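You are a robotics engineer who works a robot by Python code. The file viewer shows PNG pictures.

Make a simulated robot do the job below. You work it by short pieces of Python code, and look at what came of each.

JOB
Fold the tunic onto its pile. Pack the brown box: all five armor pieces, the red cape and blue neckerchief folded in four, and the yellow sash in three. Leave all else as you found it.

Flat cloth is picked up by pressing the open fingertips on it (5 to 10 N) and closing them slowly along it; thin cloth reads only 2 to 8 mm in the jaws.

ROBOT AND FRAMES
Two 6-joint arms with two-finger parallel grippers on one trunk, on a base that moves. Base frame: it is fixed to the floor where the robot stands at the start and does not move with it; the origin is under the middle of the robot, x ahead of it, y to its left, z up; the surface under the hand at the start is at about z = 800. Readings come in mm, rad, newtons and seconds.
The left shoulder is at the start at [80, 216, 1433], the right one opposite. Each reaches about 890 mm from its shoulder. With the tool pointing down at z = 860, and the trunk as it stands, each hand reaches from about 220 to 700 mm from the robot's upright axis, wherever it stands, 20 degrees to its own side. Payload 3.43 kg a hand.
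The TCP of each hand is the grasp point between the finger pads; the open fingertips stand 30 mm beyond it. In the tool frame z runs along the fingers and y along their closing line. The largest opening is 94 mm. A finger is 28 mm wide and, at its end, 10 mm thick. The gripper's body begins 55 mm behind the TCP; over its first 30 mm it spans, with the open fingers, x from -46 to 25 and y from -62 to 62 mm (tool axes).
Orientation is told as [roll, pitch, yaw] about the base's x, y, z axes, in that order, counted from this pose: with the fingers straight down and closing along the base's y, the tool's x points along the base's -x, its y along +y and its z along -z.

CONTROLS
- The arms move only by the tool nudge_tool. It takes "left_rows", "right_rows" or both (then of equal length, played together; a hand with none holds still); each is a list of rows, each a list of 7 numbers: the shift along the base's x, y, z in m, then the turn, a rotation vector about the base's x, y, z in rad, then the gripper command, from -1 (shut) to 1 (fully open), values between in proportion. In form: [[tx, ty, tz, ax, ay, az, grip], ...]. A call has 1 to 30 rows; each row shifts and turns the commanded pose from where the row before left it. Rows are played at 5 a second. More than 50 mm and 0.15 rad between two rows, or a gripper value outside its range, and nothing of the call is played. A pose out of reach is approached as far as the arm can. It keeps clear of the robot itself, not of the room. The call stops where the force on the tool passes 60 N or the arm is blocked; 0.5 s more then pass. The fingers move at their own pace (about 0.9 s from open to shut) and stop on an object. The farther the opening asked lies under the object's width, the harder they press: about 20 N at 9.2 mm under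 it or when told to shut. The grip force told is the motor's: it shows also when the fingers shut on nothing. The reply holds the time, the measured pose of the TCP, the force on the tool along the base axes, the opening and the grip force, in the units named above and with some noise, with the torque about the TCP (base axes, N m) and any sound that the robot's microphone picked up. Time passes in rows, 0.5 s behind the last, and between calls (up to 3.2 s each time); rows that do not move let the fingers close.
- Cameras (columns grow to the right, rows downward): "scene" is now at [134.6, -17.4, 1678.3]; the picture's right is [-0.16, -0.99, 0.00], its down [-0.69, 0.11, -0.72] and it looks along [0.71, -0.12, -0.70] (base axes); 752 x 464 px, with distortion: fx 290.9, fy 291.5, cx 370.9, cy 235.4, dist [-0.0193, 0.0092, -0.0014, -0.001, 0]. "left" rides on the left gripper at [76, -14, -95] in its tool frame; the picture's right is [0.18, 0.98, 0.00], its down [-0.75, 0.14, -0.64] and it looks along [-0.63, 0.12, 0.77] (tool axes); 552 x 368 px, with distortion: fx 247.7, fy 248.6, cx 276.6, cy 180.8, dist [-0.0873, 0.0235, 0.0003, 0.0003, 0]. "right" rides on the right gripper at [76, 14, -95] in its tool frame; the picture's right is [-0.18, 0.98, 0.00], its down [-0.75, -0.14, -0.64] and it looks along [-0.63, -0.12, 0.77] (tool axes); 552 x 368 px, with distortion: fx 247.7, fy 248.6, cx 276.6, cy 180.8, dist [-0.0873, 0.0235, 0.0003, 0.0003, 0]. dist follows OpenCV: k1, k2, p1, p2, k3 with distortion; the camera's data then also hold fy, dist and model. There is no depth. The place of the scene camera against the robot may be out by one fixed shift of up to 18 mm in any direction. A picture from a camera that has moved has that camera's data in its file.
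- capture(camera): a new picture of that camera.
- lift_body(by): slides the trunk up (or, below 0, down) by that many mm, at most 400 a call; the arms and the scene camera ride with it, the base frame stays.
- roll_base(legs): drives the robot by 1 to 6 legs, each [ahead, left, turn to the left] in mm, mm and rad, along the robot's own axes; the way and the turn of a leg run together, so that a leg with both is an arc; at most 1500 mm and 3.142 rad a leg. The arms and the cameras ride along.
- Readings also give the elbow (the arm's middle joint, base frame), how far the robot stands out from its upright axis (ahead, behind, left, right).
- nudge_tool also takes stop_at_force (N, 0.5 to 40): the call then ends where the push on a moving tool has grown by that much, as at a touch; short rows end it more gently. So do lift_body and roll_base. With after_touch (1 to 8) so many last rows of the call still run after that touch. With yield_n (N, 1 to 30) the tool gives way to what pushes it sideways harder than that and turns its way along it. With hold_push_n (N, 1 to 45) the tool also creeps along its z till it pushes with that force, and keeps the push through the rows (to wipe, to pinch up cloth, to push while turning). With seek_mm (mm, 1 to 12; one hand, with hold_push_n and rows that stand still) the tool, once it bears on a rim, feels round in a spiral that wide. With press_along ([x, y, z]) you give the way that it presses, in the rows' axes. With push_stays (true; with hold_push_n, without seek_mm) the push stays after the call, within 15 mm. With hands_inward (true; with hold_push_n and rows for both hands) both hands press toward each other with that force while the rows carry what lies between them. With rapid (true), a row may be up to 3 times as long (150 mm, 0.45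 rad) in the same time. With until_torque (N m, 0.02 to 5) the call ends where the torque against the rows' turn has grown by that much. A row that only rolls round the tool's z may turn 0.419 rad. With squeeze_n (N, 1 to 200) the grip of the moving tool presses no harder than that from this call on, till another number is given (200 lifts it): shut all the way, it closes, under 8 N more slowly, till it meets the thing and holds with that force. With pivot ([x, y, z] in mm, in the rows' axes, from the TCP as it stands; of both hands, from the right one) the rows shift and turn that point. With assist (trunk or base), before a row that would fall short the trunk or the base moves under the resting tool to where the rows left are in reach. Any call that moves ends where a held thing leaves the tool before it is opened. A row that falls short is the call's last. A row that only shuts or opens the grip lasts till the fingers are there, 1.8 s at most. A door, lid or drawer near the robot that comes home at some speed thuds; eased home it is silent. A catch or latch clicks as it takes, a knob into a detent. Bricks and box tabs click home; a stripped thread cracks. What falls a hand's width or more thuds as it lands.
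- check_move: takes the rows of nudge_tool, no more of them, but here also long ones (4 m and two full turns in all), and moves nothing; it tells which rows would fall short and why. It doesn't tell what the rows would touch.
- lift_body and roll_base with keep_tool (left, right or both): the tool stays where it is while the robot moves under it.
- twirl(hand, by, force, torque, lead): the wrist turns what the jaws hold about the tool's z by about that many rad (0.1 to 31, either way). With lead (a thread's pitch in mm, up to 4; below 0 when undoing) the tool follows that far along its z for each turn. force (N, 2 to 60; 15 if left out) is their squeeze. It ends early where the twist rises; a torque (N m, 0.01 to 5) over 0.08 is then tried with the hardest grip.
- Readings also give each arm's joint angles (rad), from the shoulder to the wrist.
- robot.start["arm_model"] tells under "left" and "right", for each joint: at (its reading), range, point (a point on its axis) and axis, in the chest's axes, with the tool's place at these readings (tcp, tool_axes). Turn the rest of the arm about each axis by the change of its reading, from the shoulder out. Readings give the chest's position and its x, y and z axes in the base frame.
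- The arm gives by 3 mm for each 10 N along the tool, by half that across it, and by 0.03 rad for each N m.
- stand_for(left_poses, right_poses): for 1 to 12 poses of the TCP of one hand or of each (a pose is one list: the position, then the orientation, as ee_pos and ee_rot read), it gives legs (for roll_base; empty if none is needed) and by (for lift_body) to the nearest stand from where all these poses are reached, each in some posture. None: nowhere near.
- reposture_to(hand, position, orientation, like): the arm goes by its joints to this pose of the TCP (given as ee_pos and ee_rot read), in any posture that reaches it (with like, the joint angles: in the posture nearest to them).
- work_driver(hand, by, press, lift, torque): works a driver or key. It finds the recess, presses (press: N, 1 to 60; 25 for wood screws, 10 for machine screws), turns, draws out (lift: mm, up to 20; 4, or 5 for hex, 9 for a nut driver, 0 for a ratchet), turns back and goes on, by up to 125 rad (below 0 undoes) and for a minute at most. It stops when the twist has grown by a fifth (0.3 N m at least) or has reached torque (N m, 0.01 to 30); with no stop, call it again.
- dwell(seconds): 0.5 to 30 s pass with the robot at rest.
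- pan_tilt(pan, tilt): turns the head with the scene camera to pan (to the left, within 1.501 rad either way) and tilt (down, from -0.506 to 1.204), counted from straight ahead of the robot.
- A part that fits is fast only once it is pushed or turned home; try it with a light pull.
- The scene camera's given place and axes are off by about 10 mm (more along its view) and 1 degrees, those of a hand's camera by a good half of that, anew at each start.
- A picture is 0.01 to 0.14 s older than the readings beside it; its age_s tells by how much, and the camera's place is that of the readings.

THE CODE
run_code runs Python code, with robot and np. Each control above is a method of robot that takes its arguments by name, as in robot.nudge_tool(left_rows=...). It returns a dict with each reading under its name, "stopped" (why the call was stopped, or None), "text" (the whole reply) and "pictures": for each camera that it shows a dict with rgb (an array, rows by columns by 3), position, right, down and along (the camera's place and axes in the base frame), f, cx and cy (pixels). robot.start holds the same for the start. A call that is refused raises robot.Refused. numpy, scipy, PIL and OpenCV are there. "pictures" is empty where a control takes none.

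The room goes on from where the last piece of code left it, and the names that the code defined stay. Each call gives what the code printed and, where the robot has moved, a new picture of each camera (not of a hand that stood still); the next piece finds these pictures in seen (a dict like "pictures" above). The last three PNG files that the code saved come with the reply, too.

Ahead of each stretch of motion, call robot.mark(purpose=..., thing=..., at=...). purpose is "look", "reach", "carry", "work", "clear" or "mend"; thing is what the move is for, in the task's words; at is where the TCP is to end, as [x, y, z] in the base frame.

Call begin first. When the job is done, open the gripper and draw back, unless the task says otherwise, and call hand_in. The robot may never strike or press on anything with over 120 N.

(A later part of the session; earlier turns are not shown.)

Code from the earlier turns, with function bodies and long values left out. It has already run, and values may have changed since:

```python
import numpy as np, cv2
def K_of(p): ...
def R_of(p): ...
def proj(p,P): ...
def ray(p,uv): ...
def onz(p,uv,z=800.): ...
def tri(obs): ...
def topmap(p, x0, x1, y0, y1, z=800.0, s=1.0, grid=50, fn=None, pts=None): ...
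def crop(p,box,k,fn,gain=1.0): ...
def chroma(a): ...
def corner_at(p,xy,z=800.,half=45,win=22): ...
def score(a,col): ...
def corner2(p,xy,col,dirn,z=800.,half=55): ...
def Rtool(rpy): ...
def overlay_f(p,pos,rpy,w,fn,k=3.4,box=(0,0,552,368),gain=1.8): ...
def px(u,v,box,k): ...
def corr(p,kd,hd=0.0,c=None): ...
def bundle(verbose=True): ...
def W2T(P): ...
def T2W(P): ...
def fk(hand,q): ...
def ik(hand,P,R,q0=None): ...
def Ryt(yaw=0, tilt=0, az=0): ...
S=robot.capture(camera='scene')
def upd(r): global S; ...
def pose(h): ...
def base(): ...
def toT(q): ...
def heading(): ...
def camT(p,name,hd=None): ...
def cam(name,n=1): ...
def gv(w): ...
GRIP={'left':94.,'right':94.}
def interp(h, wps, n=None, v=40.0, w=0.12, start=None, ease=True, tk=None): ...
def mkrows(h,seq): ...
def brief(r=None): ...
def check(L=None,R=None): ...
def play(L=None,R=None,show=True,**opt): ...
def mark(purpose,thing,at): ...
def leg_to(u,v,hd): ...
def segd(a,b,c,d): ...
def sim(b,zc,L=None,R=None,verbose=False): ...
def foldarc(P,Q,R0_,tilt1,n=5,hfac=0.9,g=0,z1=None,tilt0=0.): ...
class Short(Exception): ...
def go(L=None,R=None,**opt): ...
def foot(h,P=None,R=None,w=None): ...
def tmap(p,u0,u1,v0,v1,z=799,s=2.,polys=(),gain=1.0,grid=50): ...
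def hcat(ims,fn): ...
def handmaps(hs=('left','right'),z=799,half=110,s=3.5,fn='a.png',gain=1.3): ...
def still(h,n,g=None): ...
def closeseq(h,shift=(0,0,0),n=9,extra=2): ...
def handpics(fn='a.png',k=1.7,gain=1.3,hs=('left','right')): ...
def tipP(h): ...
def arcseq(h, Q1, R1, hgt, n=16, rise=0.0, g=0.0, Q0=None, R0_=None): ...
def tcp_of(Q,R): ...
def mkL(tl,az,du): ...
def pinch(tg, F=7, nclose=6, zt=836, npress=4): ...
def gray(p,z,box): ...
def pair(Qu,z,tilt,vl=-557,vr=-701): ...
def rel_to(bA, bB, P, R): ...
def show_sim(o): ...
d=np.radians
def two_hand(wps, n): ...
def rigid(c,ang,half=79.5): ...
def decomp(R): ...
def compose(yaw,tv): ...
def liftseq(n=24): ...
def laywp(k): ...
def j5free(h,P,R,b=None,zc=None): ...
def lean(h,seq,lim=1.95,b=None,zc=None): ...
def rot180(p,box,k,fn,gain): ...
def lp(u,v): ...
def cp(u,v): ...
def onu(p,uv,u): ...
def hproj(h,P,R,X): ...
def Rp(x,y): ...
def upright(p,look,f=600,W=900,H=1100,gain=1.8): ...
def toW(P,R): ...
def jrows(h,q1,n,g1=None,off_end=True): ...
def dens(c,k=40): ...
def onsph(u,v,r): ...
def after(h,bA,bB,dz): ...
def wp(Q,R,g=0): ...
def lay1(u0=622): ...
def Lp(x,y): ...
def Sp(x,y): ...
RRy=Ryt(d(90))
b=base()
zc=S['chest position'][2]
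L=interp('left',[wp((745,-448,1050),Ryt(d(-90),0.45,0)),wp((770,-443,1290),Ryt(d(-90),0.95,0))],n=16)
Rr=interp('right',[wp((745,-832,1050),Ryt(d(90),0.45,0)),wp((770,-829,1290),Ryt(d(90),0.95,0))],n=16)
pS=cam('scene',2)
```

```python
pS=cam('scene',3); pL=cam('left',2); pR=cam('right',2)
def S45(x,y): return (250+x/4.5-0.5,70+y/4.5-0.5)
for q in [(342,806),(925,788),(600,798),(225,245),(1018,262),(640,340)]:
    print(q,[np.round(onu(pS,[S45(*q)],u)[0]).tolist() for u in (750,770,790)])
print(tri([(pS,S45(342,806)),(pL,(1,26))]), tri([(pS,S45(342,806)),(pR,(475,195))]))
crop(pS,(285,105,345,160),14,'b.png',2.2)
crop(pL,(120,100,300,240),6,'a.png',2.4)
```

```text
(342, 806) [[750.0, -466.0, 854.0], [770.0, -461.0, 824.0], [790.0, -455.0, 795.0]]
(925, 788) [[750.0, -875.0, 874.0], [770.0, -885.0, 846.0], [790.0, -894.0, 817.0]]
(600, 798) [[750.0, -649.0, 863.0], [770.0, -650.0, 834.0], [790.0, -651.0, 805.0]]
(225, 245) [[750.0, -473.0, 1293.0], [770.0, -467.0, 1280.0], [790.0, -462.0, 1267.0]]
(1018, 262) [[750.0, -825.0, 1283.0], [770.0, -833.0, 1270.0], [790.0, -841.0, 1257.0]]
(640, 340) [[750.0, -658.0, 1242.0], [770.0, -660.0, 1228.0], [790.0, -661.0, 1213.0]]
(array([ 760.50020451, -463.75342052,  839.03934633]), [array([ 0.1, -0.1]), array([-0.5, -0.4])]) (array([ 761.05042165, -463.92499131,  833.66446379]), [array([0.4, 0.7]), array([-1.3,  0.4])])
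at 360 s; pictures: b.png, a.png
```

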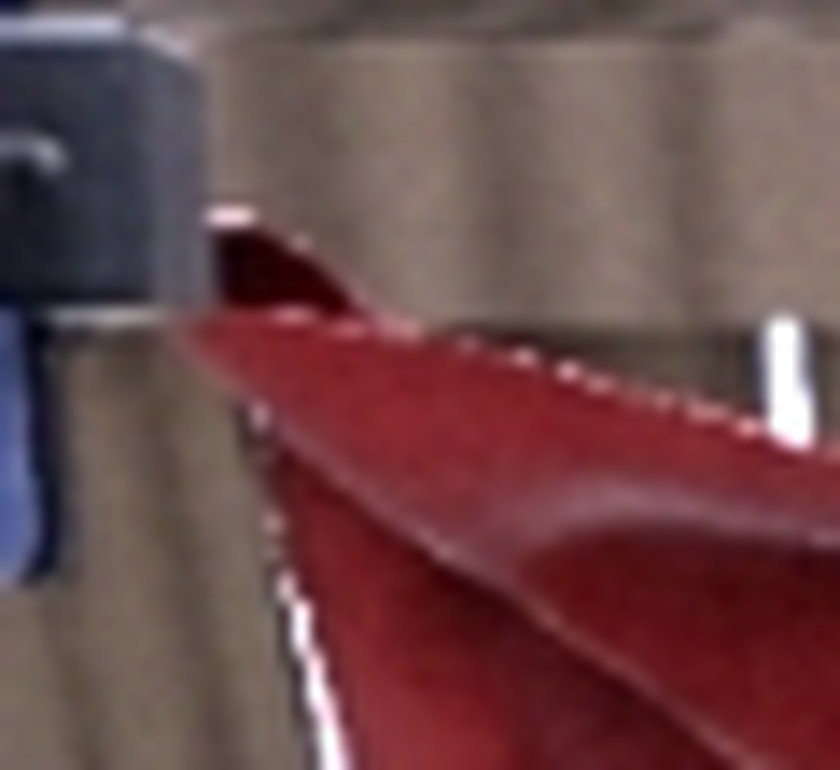

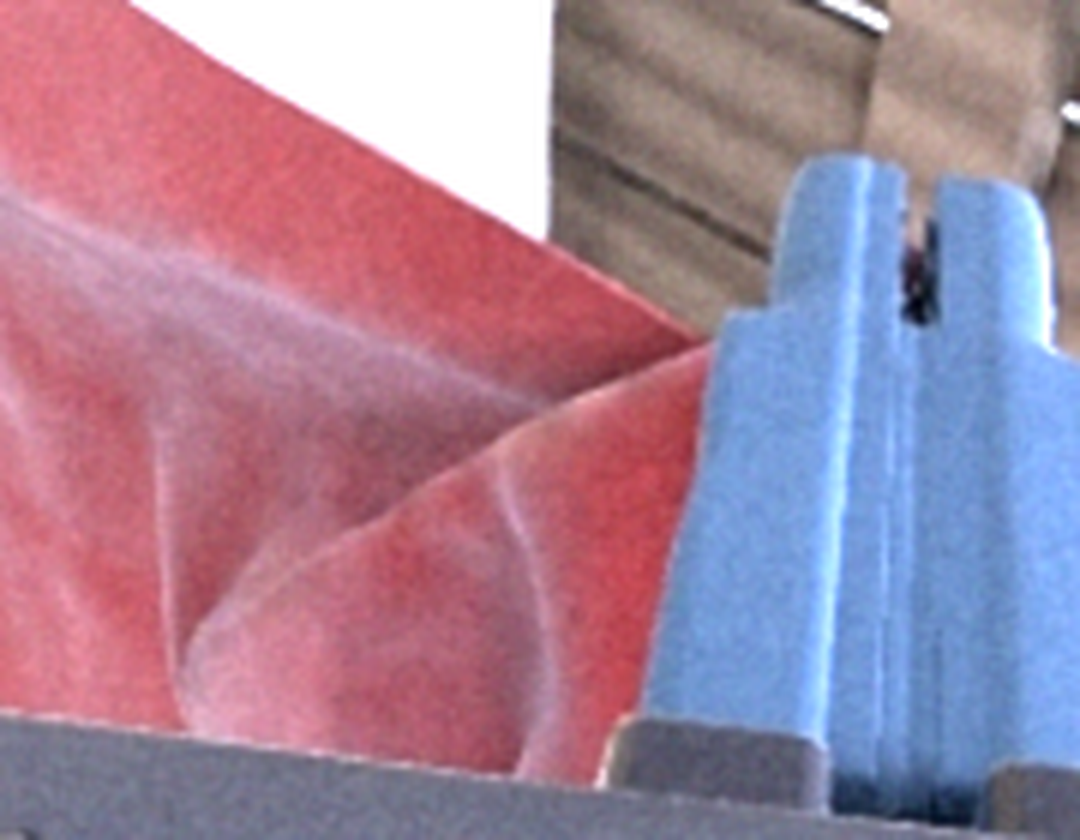

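```python
b=base(); zc=S['chest position'][2]
u0=628
WL=[wp((u0,-432,1280),Ryt(d(-85),1.1,d(-28))),wp((u0+32,-430,1238),Ryt(d(-80),1.05,d(-35))),wp((u0+150,-428,1128),Ryt(d(-68),0.98,d(-42))),wp((u0+252,-428,1032),Ryt(d(-58),0.95,d(-45)))]
WR=[wp((u0,-824,1276),Ryt(d(90),1.0,d(18))),wp((u0+32,-824,1234),Ryt(d(90),0.88,d(16))),wp((u0+150,-826,1124),Ryt(d(90),0.62,d(8))),wp((u0+252,-828,1028),Ryt(d(90),0.45,0))]
tk=[0,0.34,0.5,0.76,1]
L=interp('left',WL,n=22,tk=tk); Rr=interp('right',WR,n=22,tk=tk)
show_sim(sim(b,zc,L,Rr)); print(check(L,Rr))
```

```text
err 0.0 8.8 elbow 1.08 2.56 1.12 2.57 j5 -2.0 -2.01 col 351.0 344.0 gap 391.0
right hand would fall short: row 5 (row 5: joint 5 at its end (1 is at the shoulder); short by 20.0 mm and 0.035 rad; another posture of the arm reaches the last pose; with assist the robot looks for a place from which the rows are in reach)
at 360 s; pictures: scene
```

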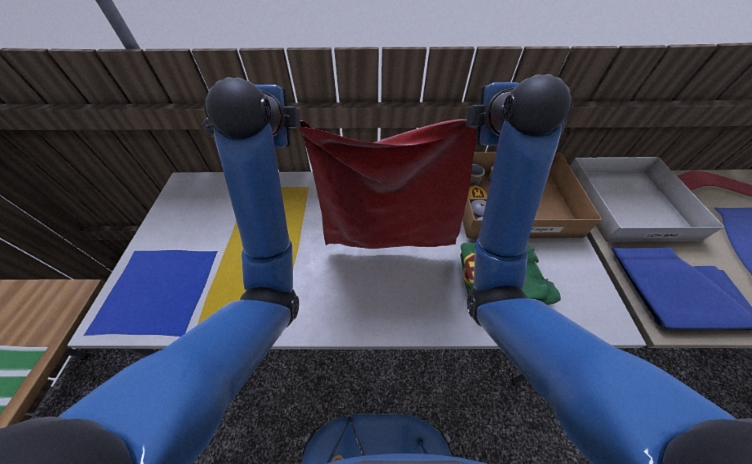

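```python
u0=640
WL=[wp((u0,-420,1278),Ryt(d(-85),1.12,d(-28))),wp((u0+30,-418,1236),Ryt(d(-80),1.05,d(-35))),wp((u0+145,-416,1128),Ryt(d(-68),0.98,d(-42))),wp((u0+245,-416,1034),Ryt(d(-58),0.95,d(-45)))]
WR=[wp((u0,-812,1274),Ryt(d(90),1.07,d(20))),wp((u0+30,-812,1232),Ryt(d(90),0.92,d(16))),wp((u0+145,-814,1124),Ryt(d(90),0.64,d(8))),wp((u0+245,-816,1030),Ryt(d(90),0.47,0))]
L=interp('left',WL,n=22,tk=tk); Rr=interp('right',WR,n=22,tk=tk)
show_sim(sim(b,zc,L,Rr))
mark('work','red cape',Rr[-1][0])
r=go(L,Rr)
pS=cam('scene',3); crop(pS,(270,130,510,330),5,'b.png',1.7)
handpics(gain=1.7)
```

```text
err 0.0 1.0 elbow 1.04 2.51 1.11 2.57 j5 -1.97 -1.98 col 359.0 335.0 gap 392.0
t=364.7 stopped=None base=[109.081, -631.796, 0.001] chest z=1404.8
 left: P=[873.0, -403.7, 1046.2] z=[0.57, -0.57, -0.59] y=[0.78, 0.6, 0.18] F=[2.3, 3.3, -0.8] w=2.0 gf=20.0 q=[0.227, 0.703, 0.0, 1.03, 0.813, -1.234, -1.318]
 right: P=[874.8, -815.6, 1048.4] z=[0.46, -0.0, -0.89] y=[-0.89, 0.01, -0.46] F=[1.2, 0.7, -0.6] w=2.7 gf=20.0 q=[-0.056, 0.773, 0.0, 1.103, -0.031, -1.4, -1.511]
 left joints allow a turn about the tool's z of: [1.571, -4.189] | right joints allow a turn about the tool's z of: [4.538, -1.396]
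at 366 s; pictures: scene, right, left, b.png, a.png
```

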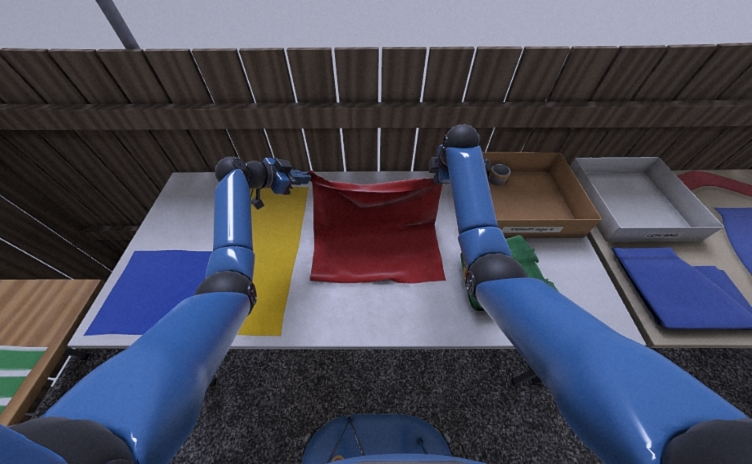

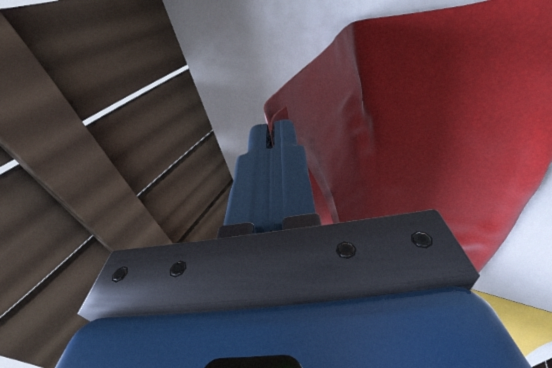

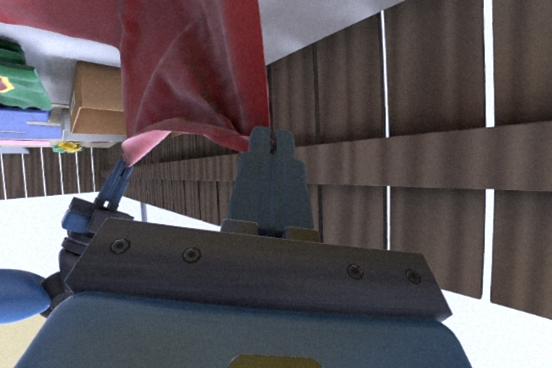

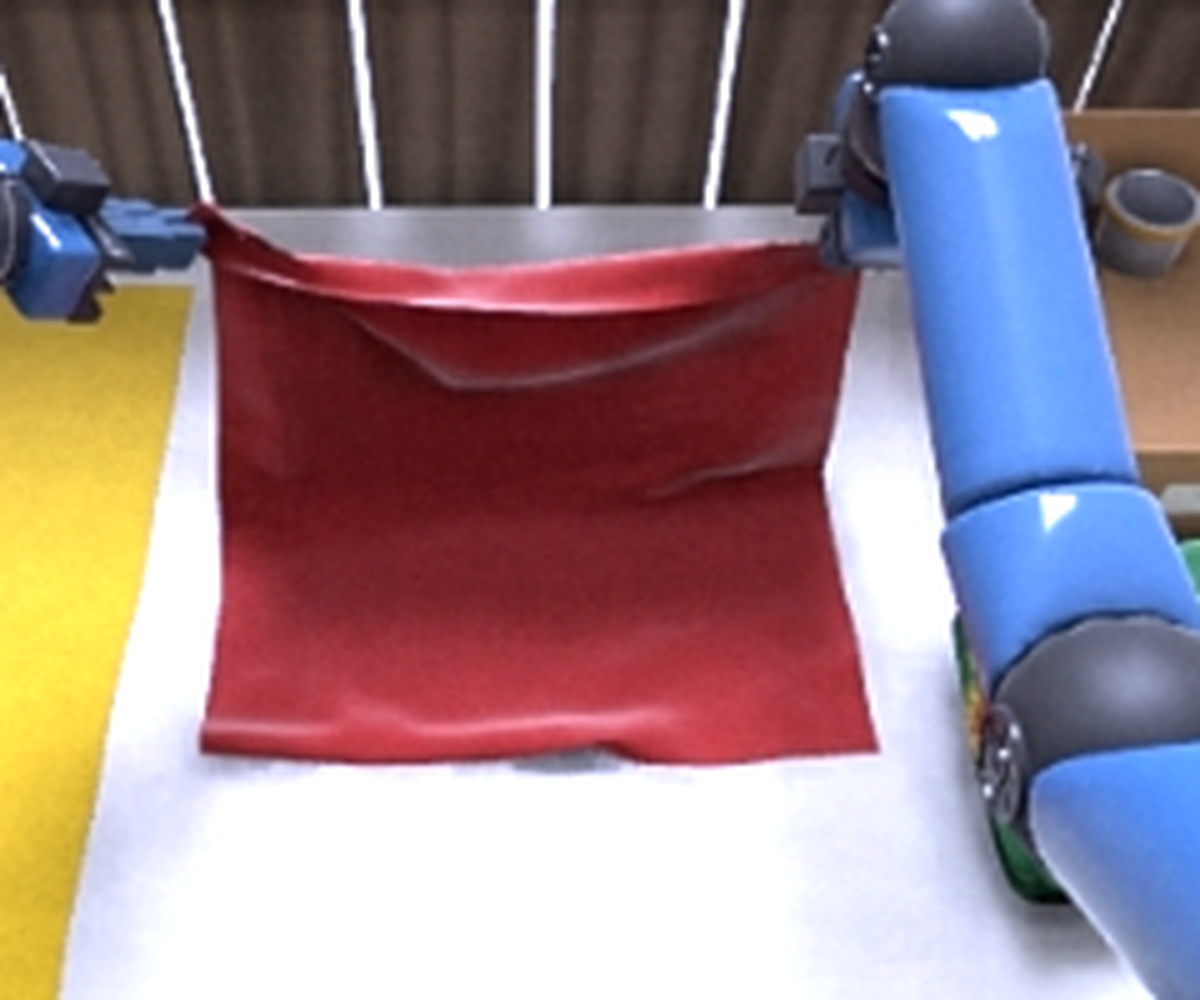

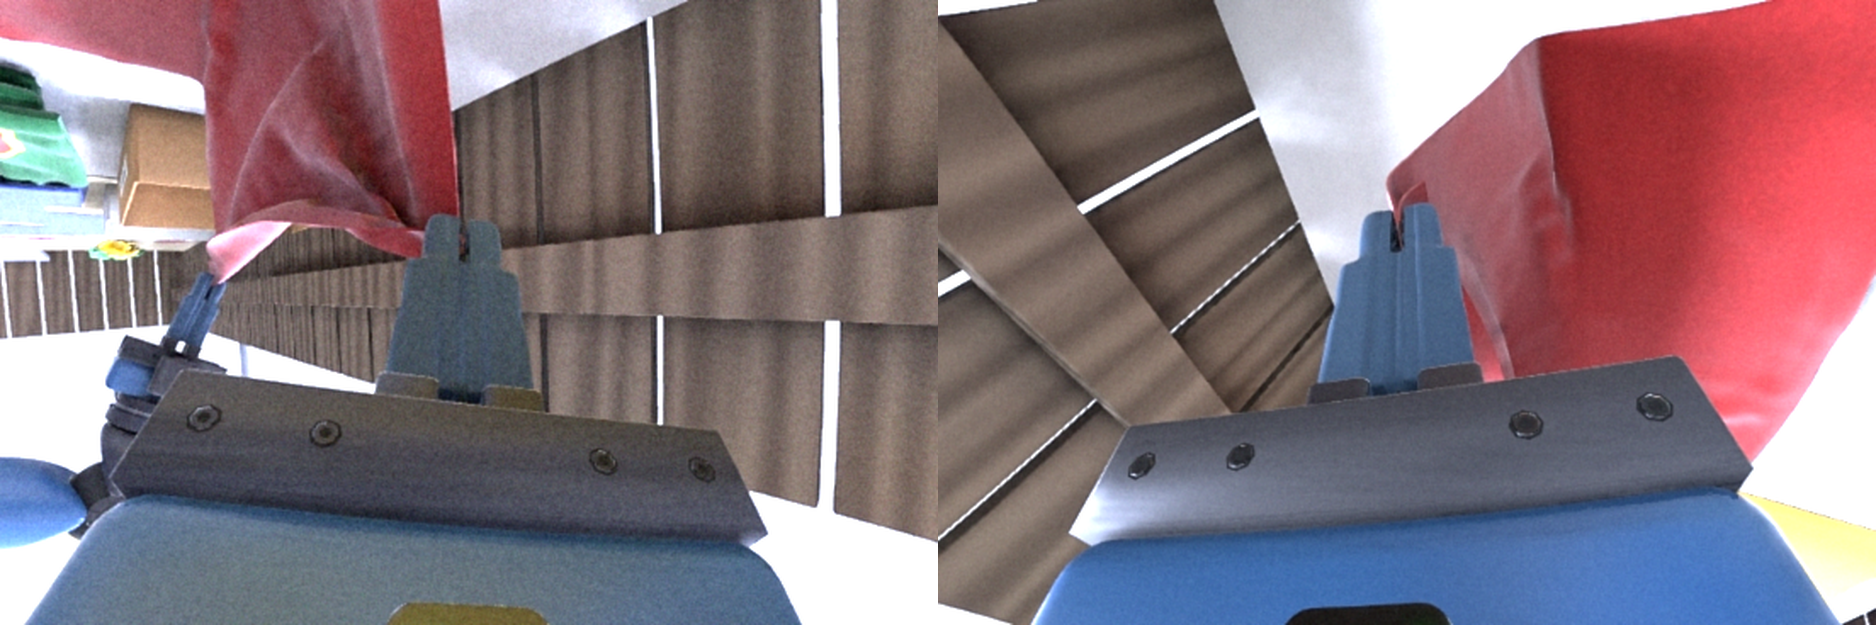

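```python
def S5(x,y): return (270+x/5-0.5,130+y/5-0.5)
for q in [(200,750),(880,750),(400,763),(720,765),(826,472),(222,560),(220,500)]: print(q,onz(pS,[S5(*q)],802)[0].round())
pR=cam('right',2); print(onz(pR,[(355,22)],802),onz(pR,[(500,0)],802))
tmap(pS,600,950,-900,-350,z=802,s=2.2,gain=1.8).save('a.png')
print(tipP('left'),tipP('right'))
```

```text
(200, 750) [ 667. -417.  802.]
(880, 750) [ 666. -847.  802.]
(400, 763) [ 658. -544.  802.]
(720, 765) [ 656. -745.  802.]
(826, 472) [ 892. -841.  802.]
(222, 560) [ 815. -413.  802.]
(220, 500) [ 868. -405.  802.]
[[ 892.56981385 -838.91757531  802.        ]] [[ 761.468197   -844.17332879  802.        ]]
[ 885.58993569 -416.26930079 1033.30015627] [ 884.88156872 -815.71999113 1028.85576122]
at 366 s; pictures: a.png
```

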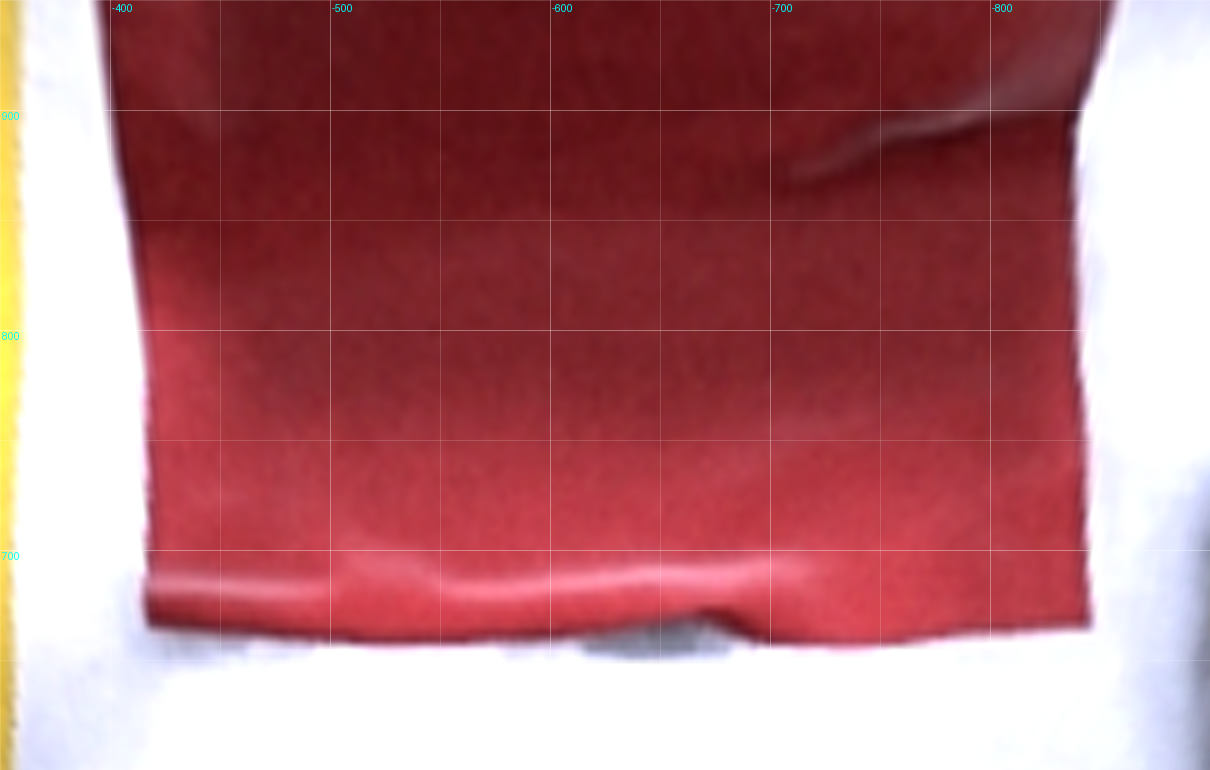

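```python
WL=[wp((880,-418,1018),Ryt(d(-50),0.95,d(-50))),wp((765,-425,948),Ryt(d(-25),0.9,d(-70))),wp((684,-430,858),Ryt(0,0.85,d(-88)))]
WR=[wp((868,-818,1012),Ryt(d(90),0.42,0)),wp((772,-824,935),Ryt(d(90),0.3,0)),wp((708,-830,856),Ryt(d(90),0.15,0))]
tk=[0,0.16,0.6,1]
L=interp('left',WL,n=15,tk=tk); Rr=interp('right',WR,n=15,tk=tk)
show_sim(sim(b,zc,L,Rr))
mark('work','red cape',Rr[-1][0])
r=go(L,Rr)
pS=cam('scene',3); crop(pS,(270,170,510,330),5,'b.png',1.7)
handpics(gain=1.5)
```

```text
err 0.0 0.0 elbow 0.87 1.07 1.11 1.38 j5 -1.65 -1.56 col 391.0 323.0 gap 431.0
t=368.9 stopped=None base=[109.081, -631.796, 0.001] chest z=1404.8
 left: P=[682.6, -413.5, 873.1] z=[0.03, -0.75, -0.66] y=[0.01, 0.66, -0.75] F=[0.1, 1.0, 0.9] w=2.0 gf=19.7 q=[0.311, 0.511, 0.0, 0.864, 0.813, -1.642, -0.367]
 right: P=[704.8, -830.7, 878.0] z=[0.14, 0.0, -0.99] y=[-0.99, -0.0, -0.14] F=[1.7, 0.9, 0.8] w=2.7 gf=19.6 q=[-0.035, 0.379, 0.0, 1.306, -0.002, -1.543, -1.538]
 left joints allow a turn about the tool's z of: [2.618, -3.316] | right joints allow a turn about the tool's z of: [4.538, -1.396]
at 369 s; pictures: scene, right, left, b.png, a.png
```

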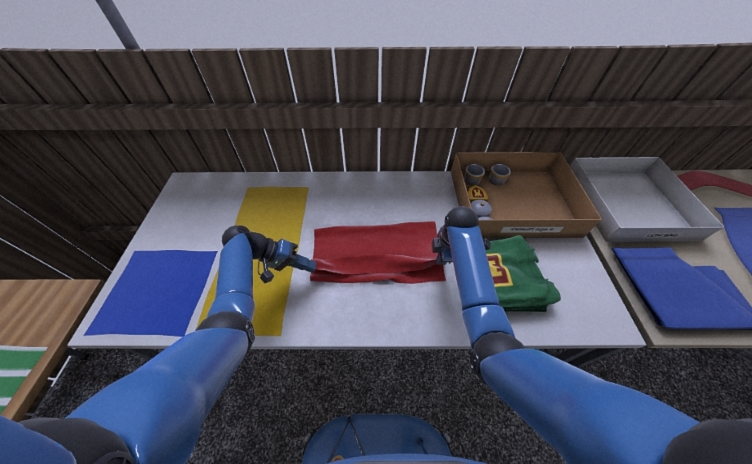

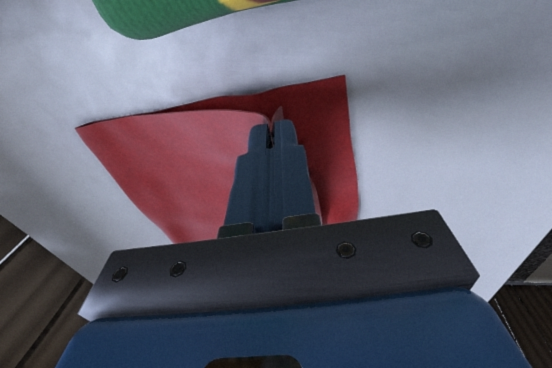

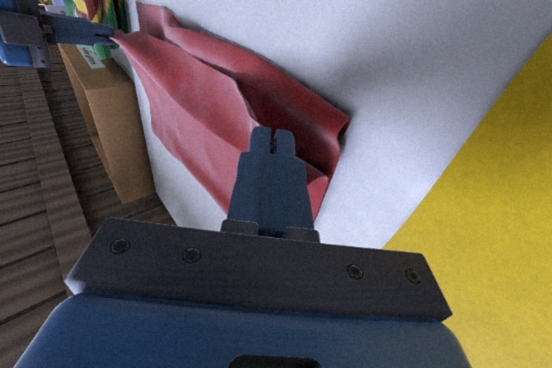

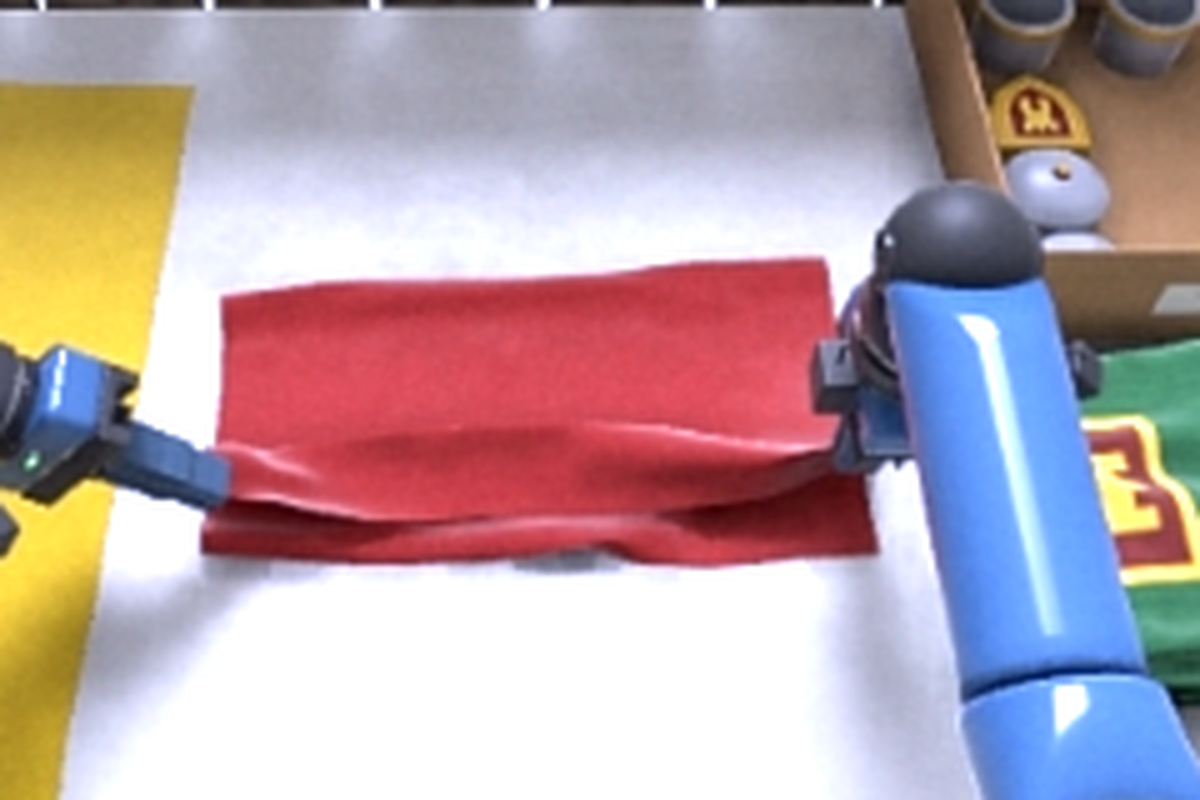

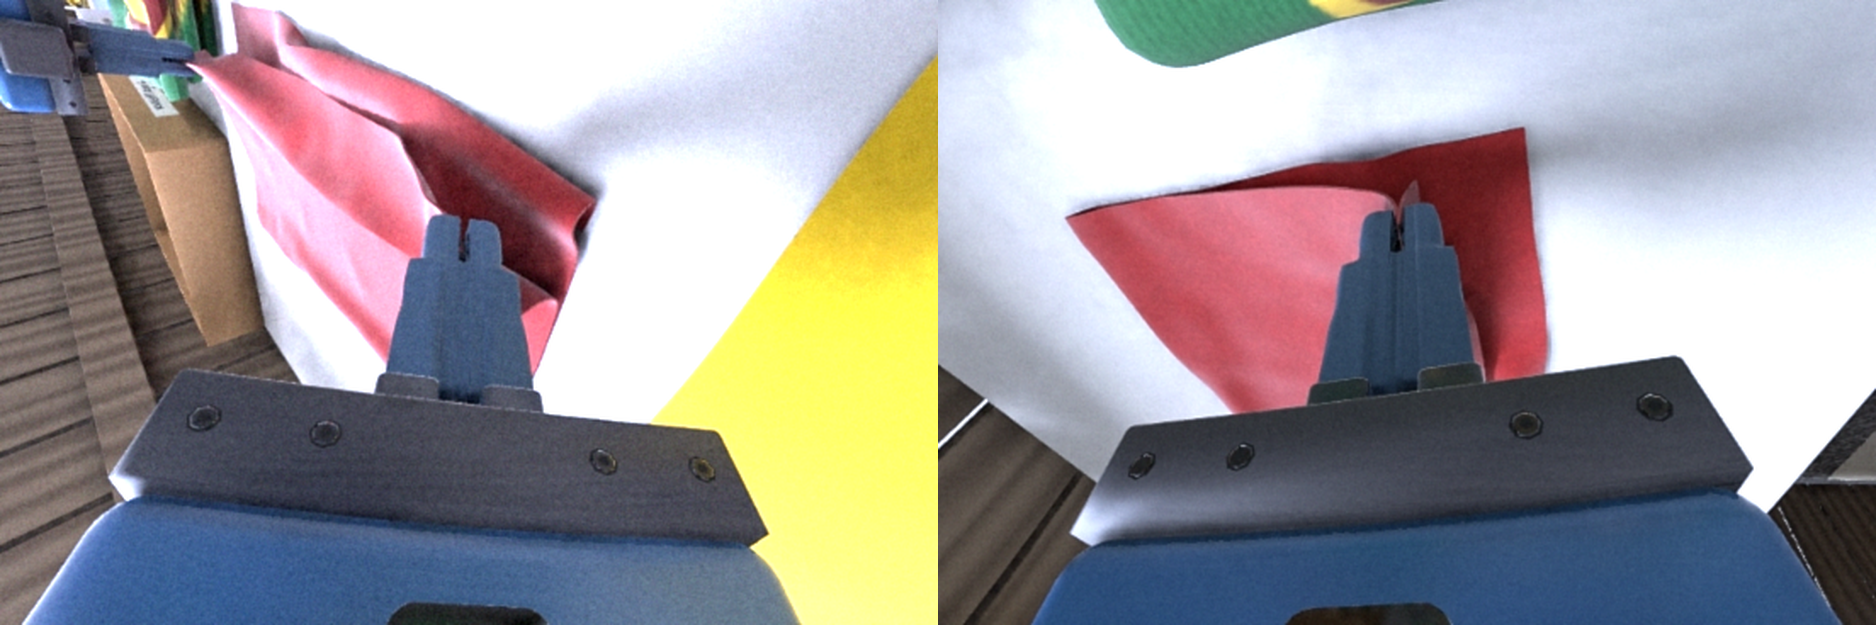

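```python
def S5b(x,y): return (270+x/5-0.5,170+y/5-0.5)
for q in [(222,297),(500,280),(826,258),(200,550),(880,550)]: print(q,onz(pS,[S5b(*q)],804)[0].round())
pR=cam('right',2); print(onz(pR,[(76,127)],805),onz(pR,[(345,75)],802))
L=interp('left',[wp((672,-428,834),Ryt(0,0.85,d(-90))),wp((666,-427,819),Ryt(0,0.85,d(-90)))],n=6)
Rr=interp('right',[wp((697,-831,833),Ryt(d(90),0.05,0)),wp((692,-831,817),Ryt(d(90),0.0,0))],n=6)
mark('work','red cape',Rr[-1][0])
r=go(L,Rr)
pS=cam('scene',3); crop(pS,(270,170,510,330),5,'b.png',1.7)
handpics(gain=1.5)
```

```text
(222, 297) [ 869. -407.  804.]
(500, 280) [ 884. -605.  804.]
(826, 258) [ 903. -843.  804.]
(200, 550) [ 666. -417.  804.]
(880, 550) [ 665. -846.  804.]
[[ 900.36888099 -842.99553356  805.        ]] [[ 665.40792783 -849.74232726  802.        ]]
t=370.6 stopped=None base=[109.081, -631.796, 0.001] chest z=1404.8
 left: P=[666.4, -410.6, 833.9] z=[0.01, -0.75, -0.66] y=[-0.0, 0.66, -0.75] F=[0.1, 1.3, 0.9] w=2.0 gf=19.9 q=[0.323, 0.538, 0.0, 0.686, 0.794, -1.566, -0.468]
 right: P=[692.4, -830.4, 839.7] z=[0.0, 0.0, -1.0] y=[-1.0, -0.0, -0.0] F=[2.8, 2.0, 0.1] w=2.7 gf=20.4 q=[-0.033, 0.44, 0.0, 1.096, 0.003, -1.532, -1.539]
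 left joints allow a turn about the tool's z of: [2.443, -3.491] | right joints allow a turn about the tool's z of: [4.538, -1.396]
at 371 s; pictures: scene, right, left, b.png, a.png
```

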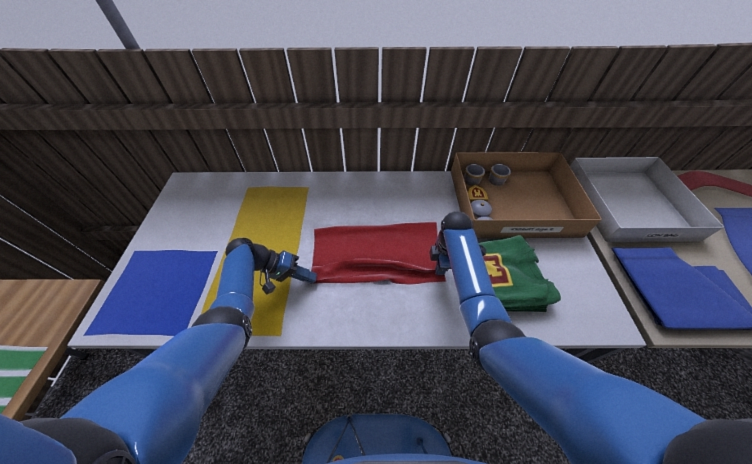

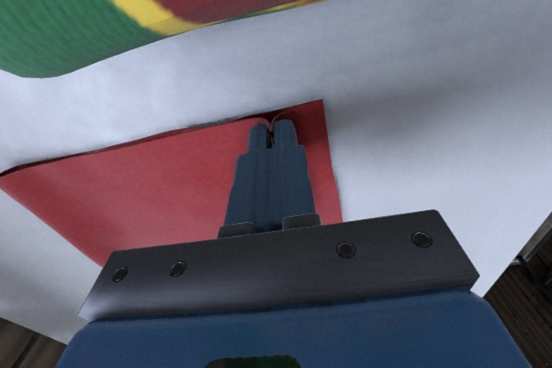

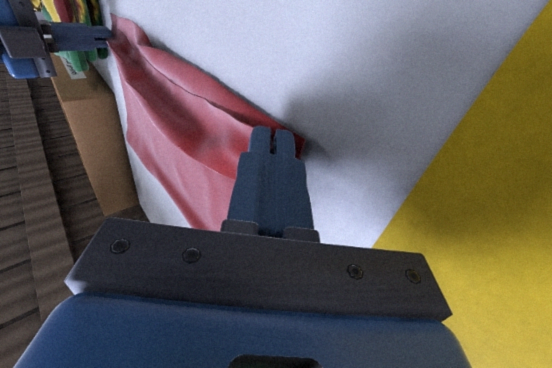

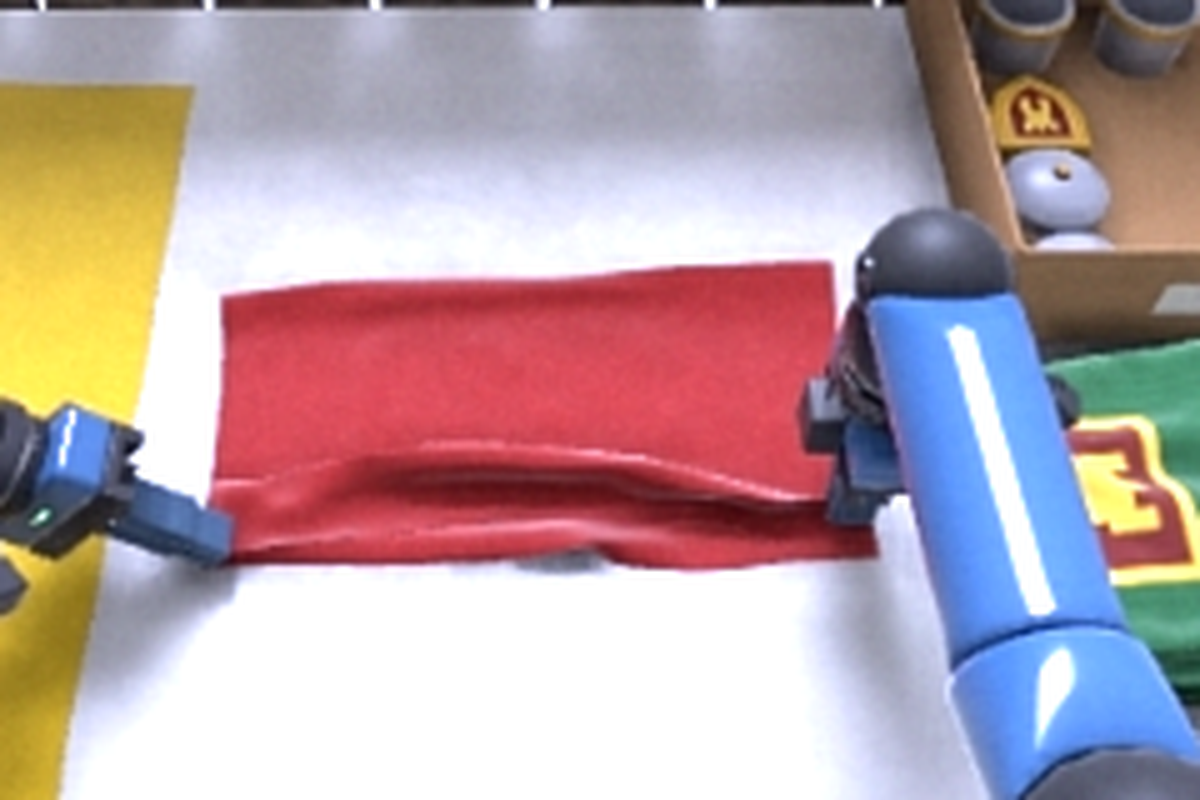

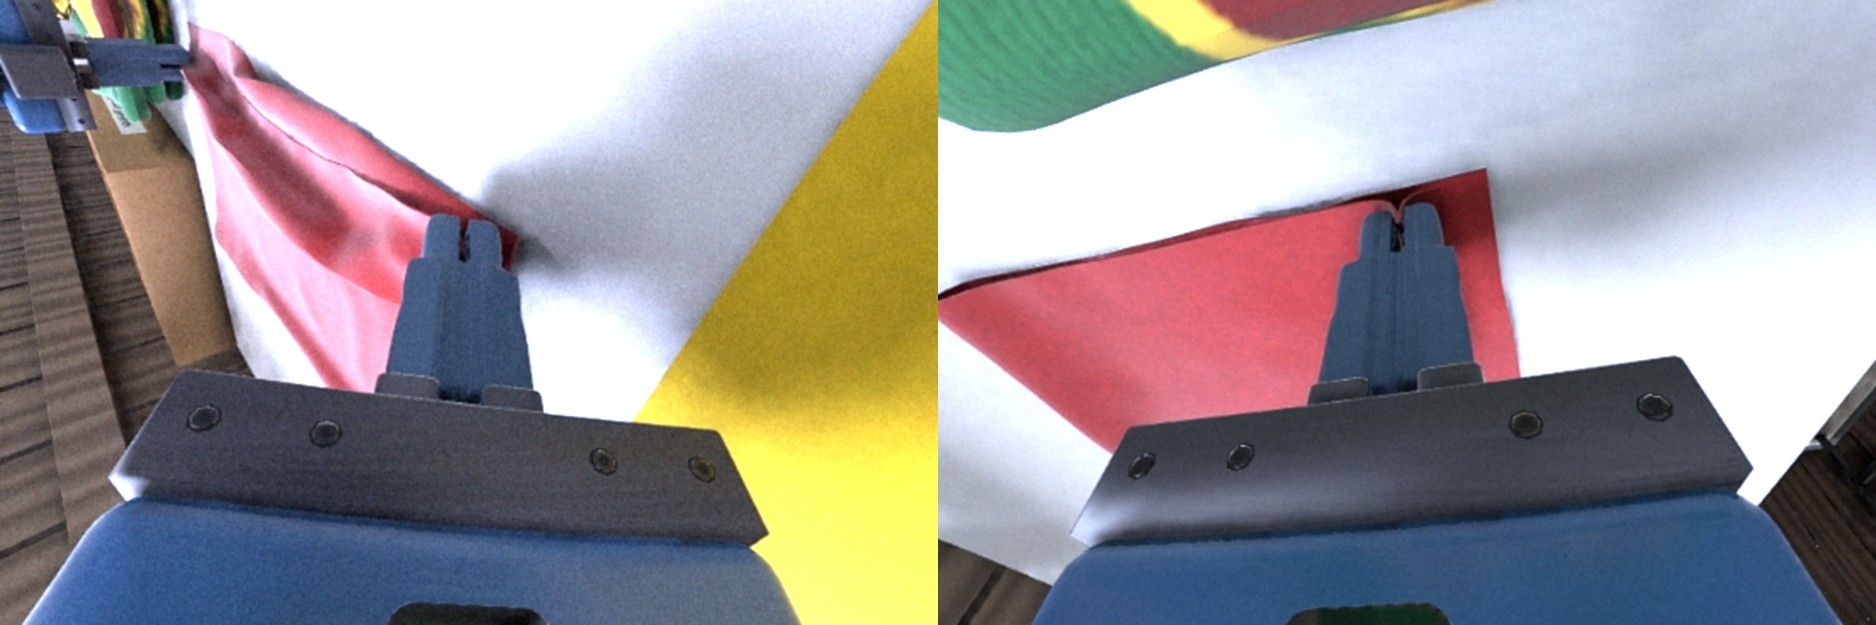

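```python
L=interp('left',[wp((652,-421,826),Ryt(0,0.85,d(-90))),wp((642,-419,816),Ryt(0,0.85,d(-90)))],n=6)
Rr=interp('right',[wp((691,-833,822),Ryt(d(90),0.0,0)),wp((690,-834,816),Ryt(d(90),0.0,0))],n=6)
mark('work','red cape',L[-1][0])
r=go(L,Rr)
pS=cam('scene',3); crop(pS,(270,170,510,330),5,'b.png',1.7)
handpics(gain=1.5)
```

```text
t=372.2 stopped=None base=[109.081, -631.796, 0.001] chest z=1404.8
 left: P=[642.0, -402.9, 830.3] z=[-0.0, -0.75, -0.66] y=[0.0, 0.66, -0.75] F=[-1.7, 1.3, 0.7] w=2.0 gf=19.7 q=[0.353, 0.452, 0.0, 0.82, 0.78, -1.625, -0.459]
 right: P=[689.7, -833.9, 837.7] z=[-0.0, -0.01, -1.0] y=[-1.0, -0.0, 0.0] F=[2.7, 1.5, 0.7] w=2.7 gf=20.0 q=[-0.03, 0.438, 0.0, 1.094, -0.005, -1.538, -1.543]
 left joints allow a turn about the tool's z of: [2.443, -3.316] | right joints allow a turn about the tool's z of: [4.538, -1.396]
at 372 s; pictures: scene, right, left, b.png, a.png
```

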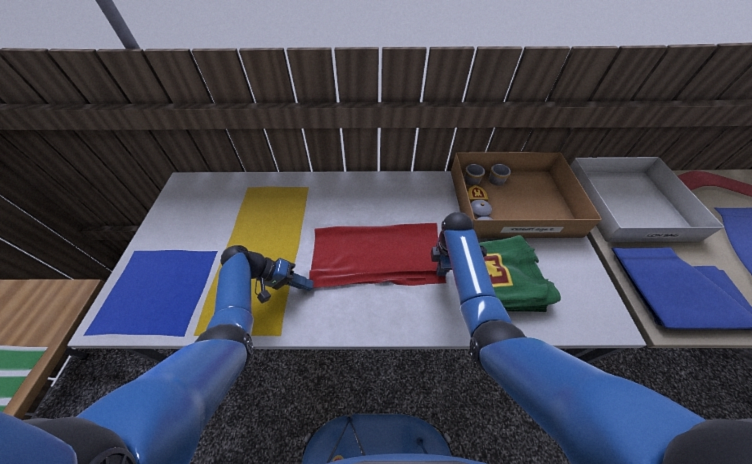

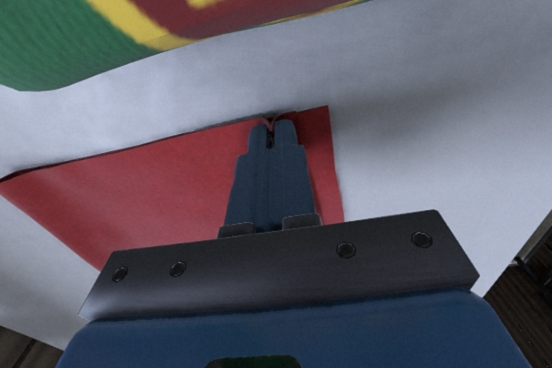

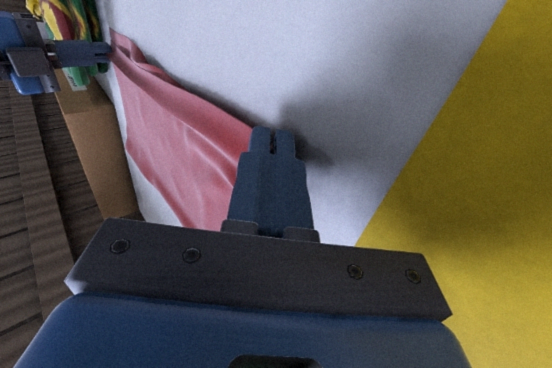

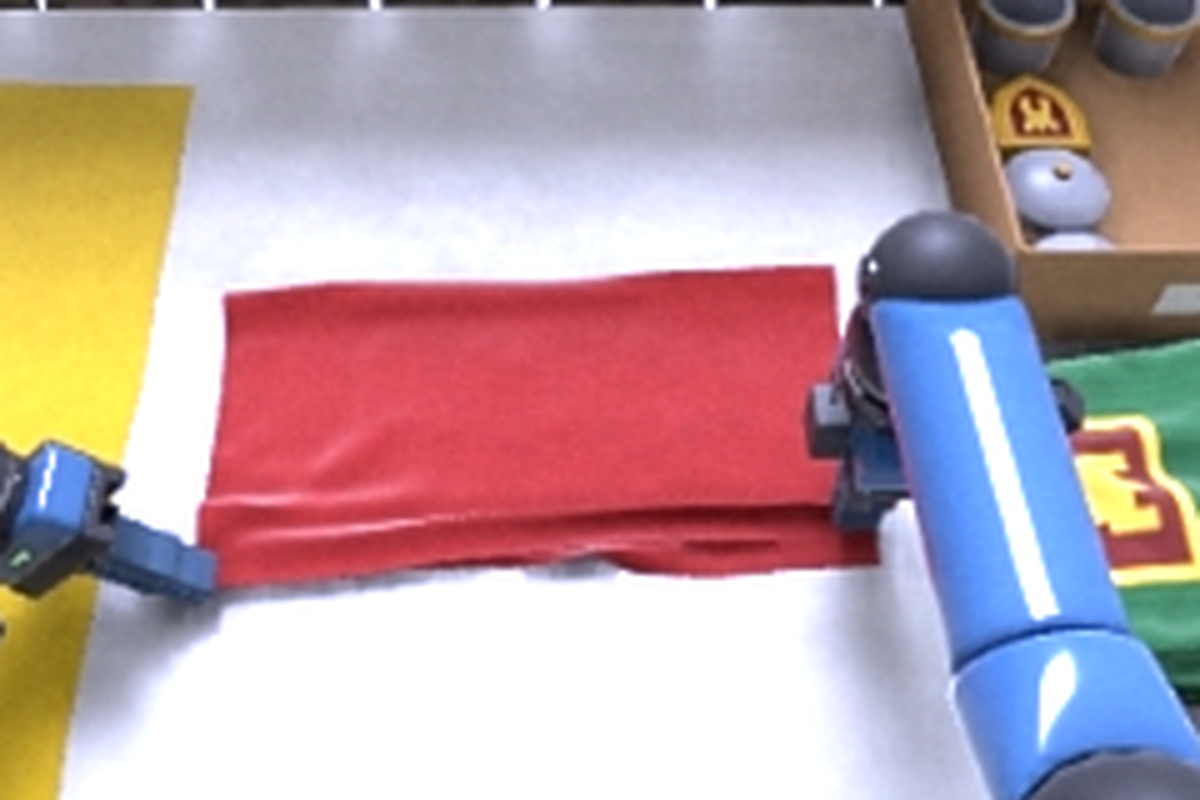

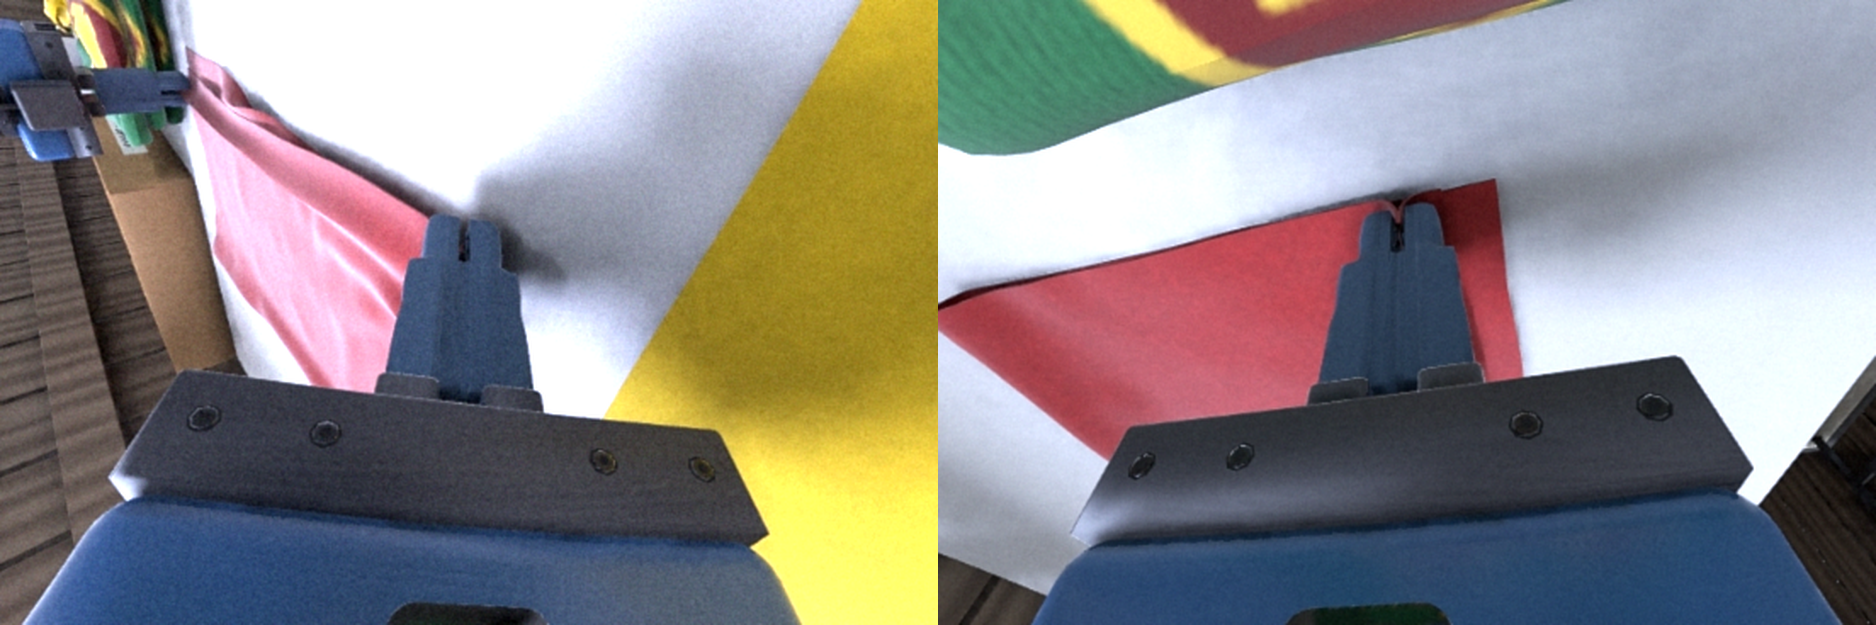

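```python
PL,RL=pose('left'); PR,RR=pose('right')
n=4
L=[(PL+np.array([0,4.,4.5])*(i+1)/n,RL,13*(i+1)/n) for i in range(n)]+[(PL+[0,4,4.5],RL,13)]
Rr=[(PR+np.array([-15.,0,0])*(i+1)/n,RR,38*(i+1)/n) for i in range(n)]+[(PR+[-15,0,0],RR,38)]
L+=interp('left',[(PL+[0,34,16],RL,13),(PL+[15,50,60],Ryt(d(-10),0.75,d(-90)),25)],n=6,start=L[-1])
Rr+=interp('right',[(PR+[-15,0,35],RR,38),(PR+[-25,-10,110],Ryt(d(60)),42)],n=6,start=Rr[-1])
mark('clear','red cape',L[-1][0])
r=go(L,Rr)
pS=cam('scene',3); crop(pS,(270,170,510,330),5,'b.png',1.7)
handpics(gain=1.5)
```

```text
t=375.4 stopped=None base=[109.081, -631.796, 0.001] chest z=1404.8
 left: P=[657.3, -352.4, 889.9] z=[-0.0, -0.68, -0.73] y=[0.17, 0.72, -0.67] F=[-2.2, 1.8, -0.4] w=27.9 gf=0.2 q=[0.41, 0.475, 0.0, 1.025, 0.695, -1.796, -0.525]
 right: P=[664.9, -844.6, 947.6] z=[0.01, -0.01, -1.0] y=[-0.87, 0.5, -0.01] F=[1.6, 0.1, -1.9] w=42.2 gf=0.0 q=[-0.01, 0.367, 0.0, 1.55, -0.005, -1.911, -1.042]
 left joints allow a turn about the tool's z of: [2.443, -3.491] | right joints allow a turn about the tool's z of: [4.014, -1.92]
at 375 s; pictures: scene, right, left, b.png, a.png
```

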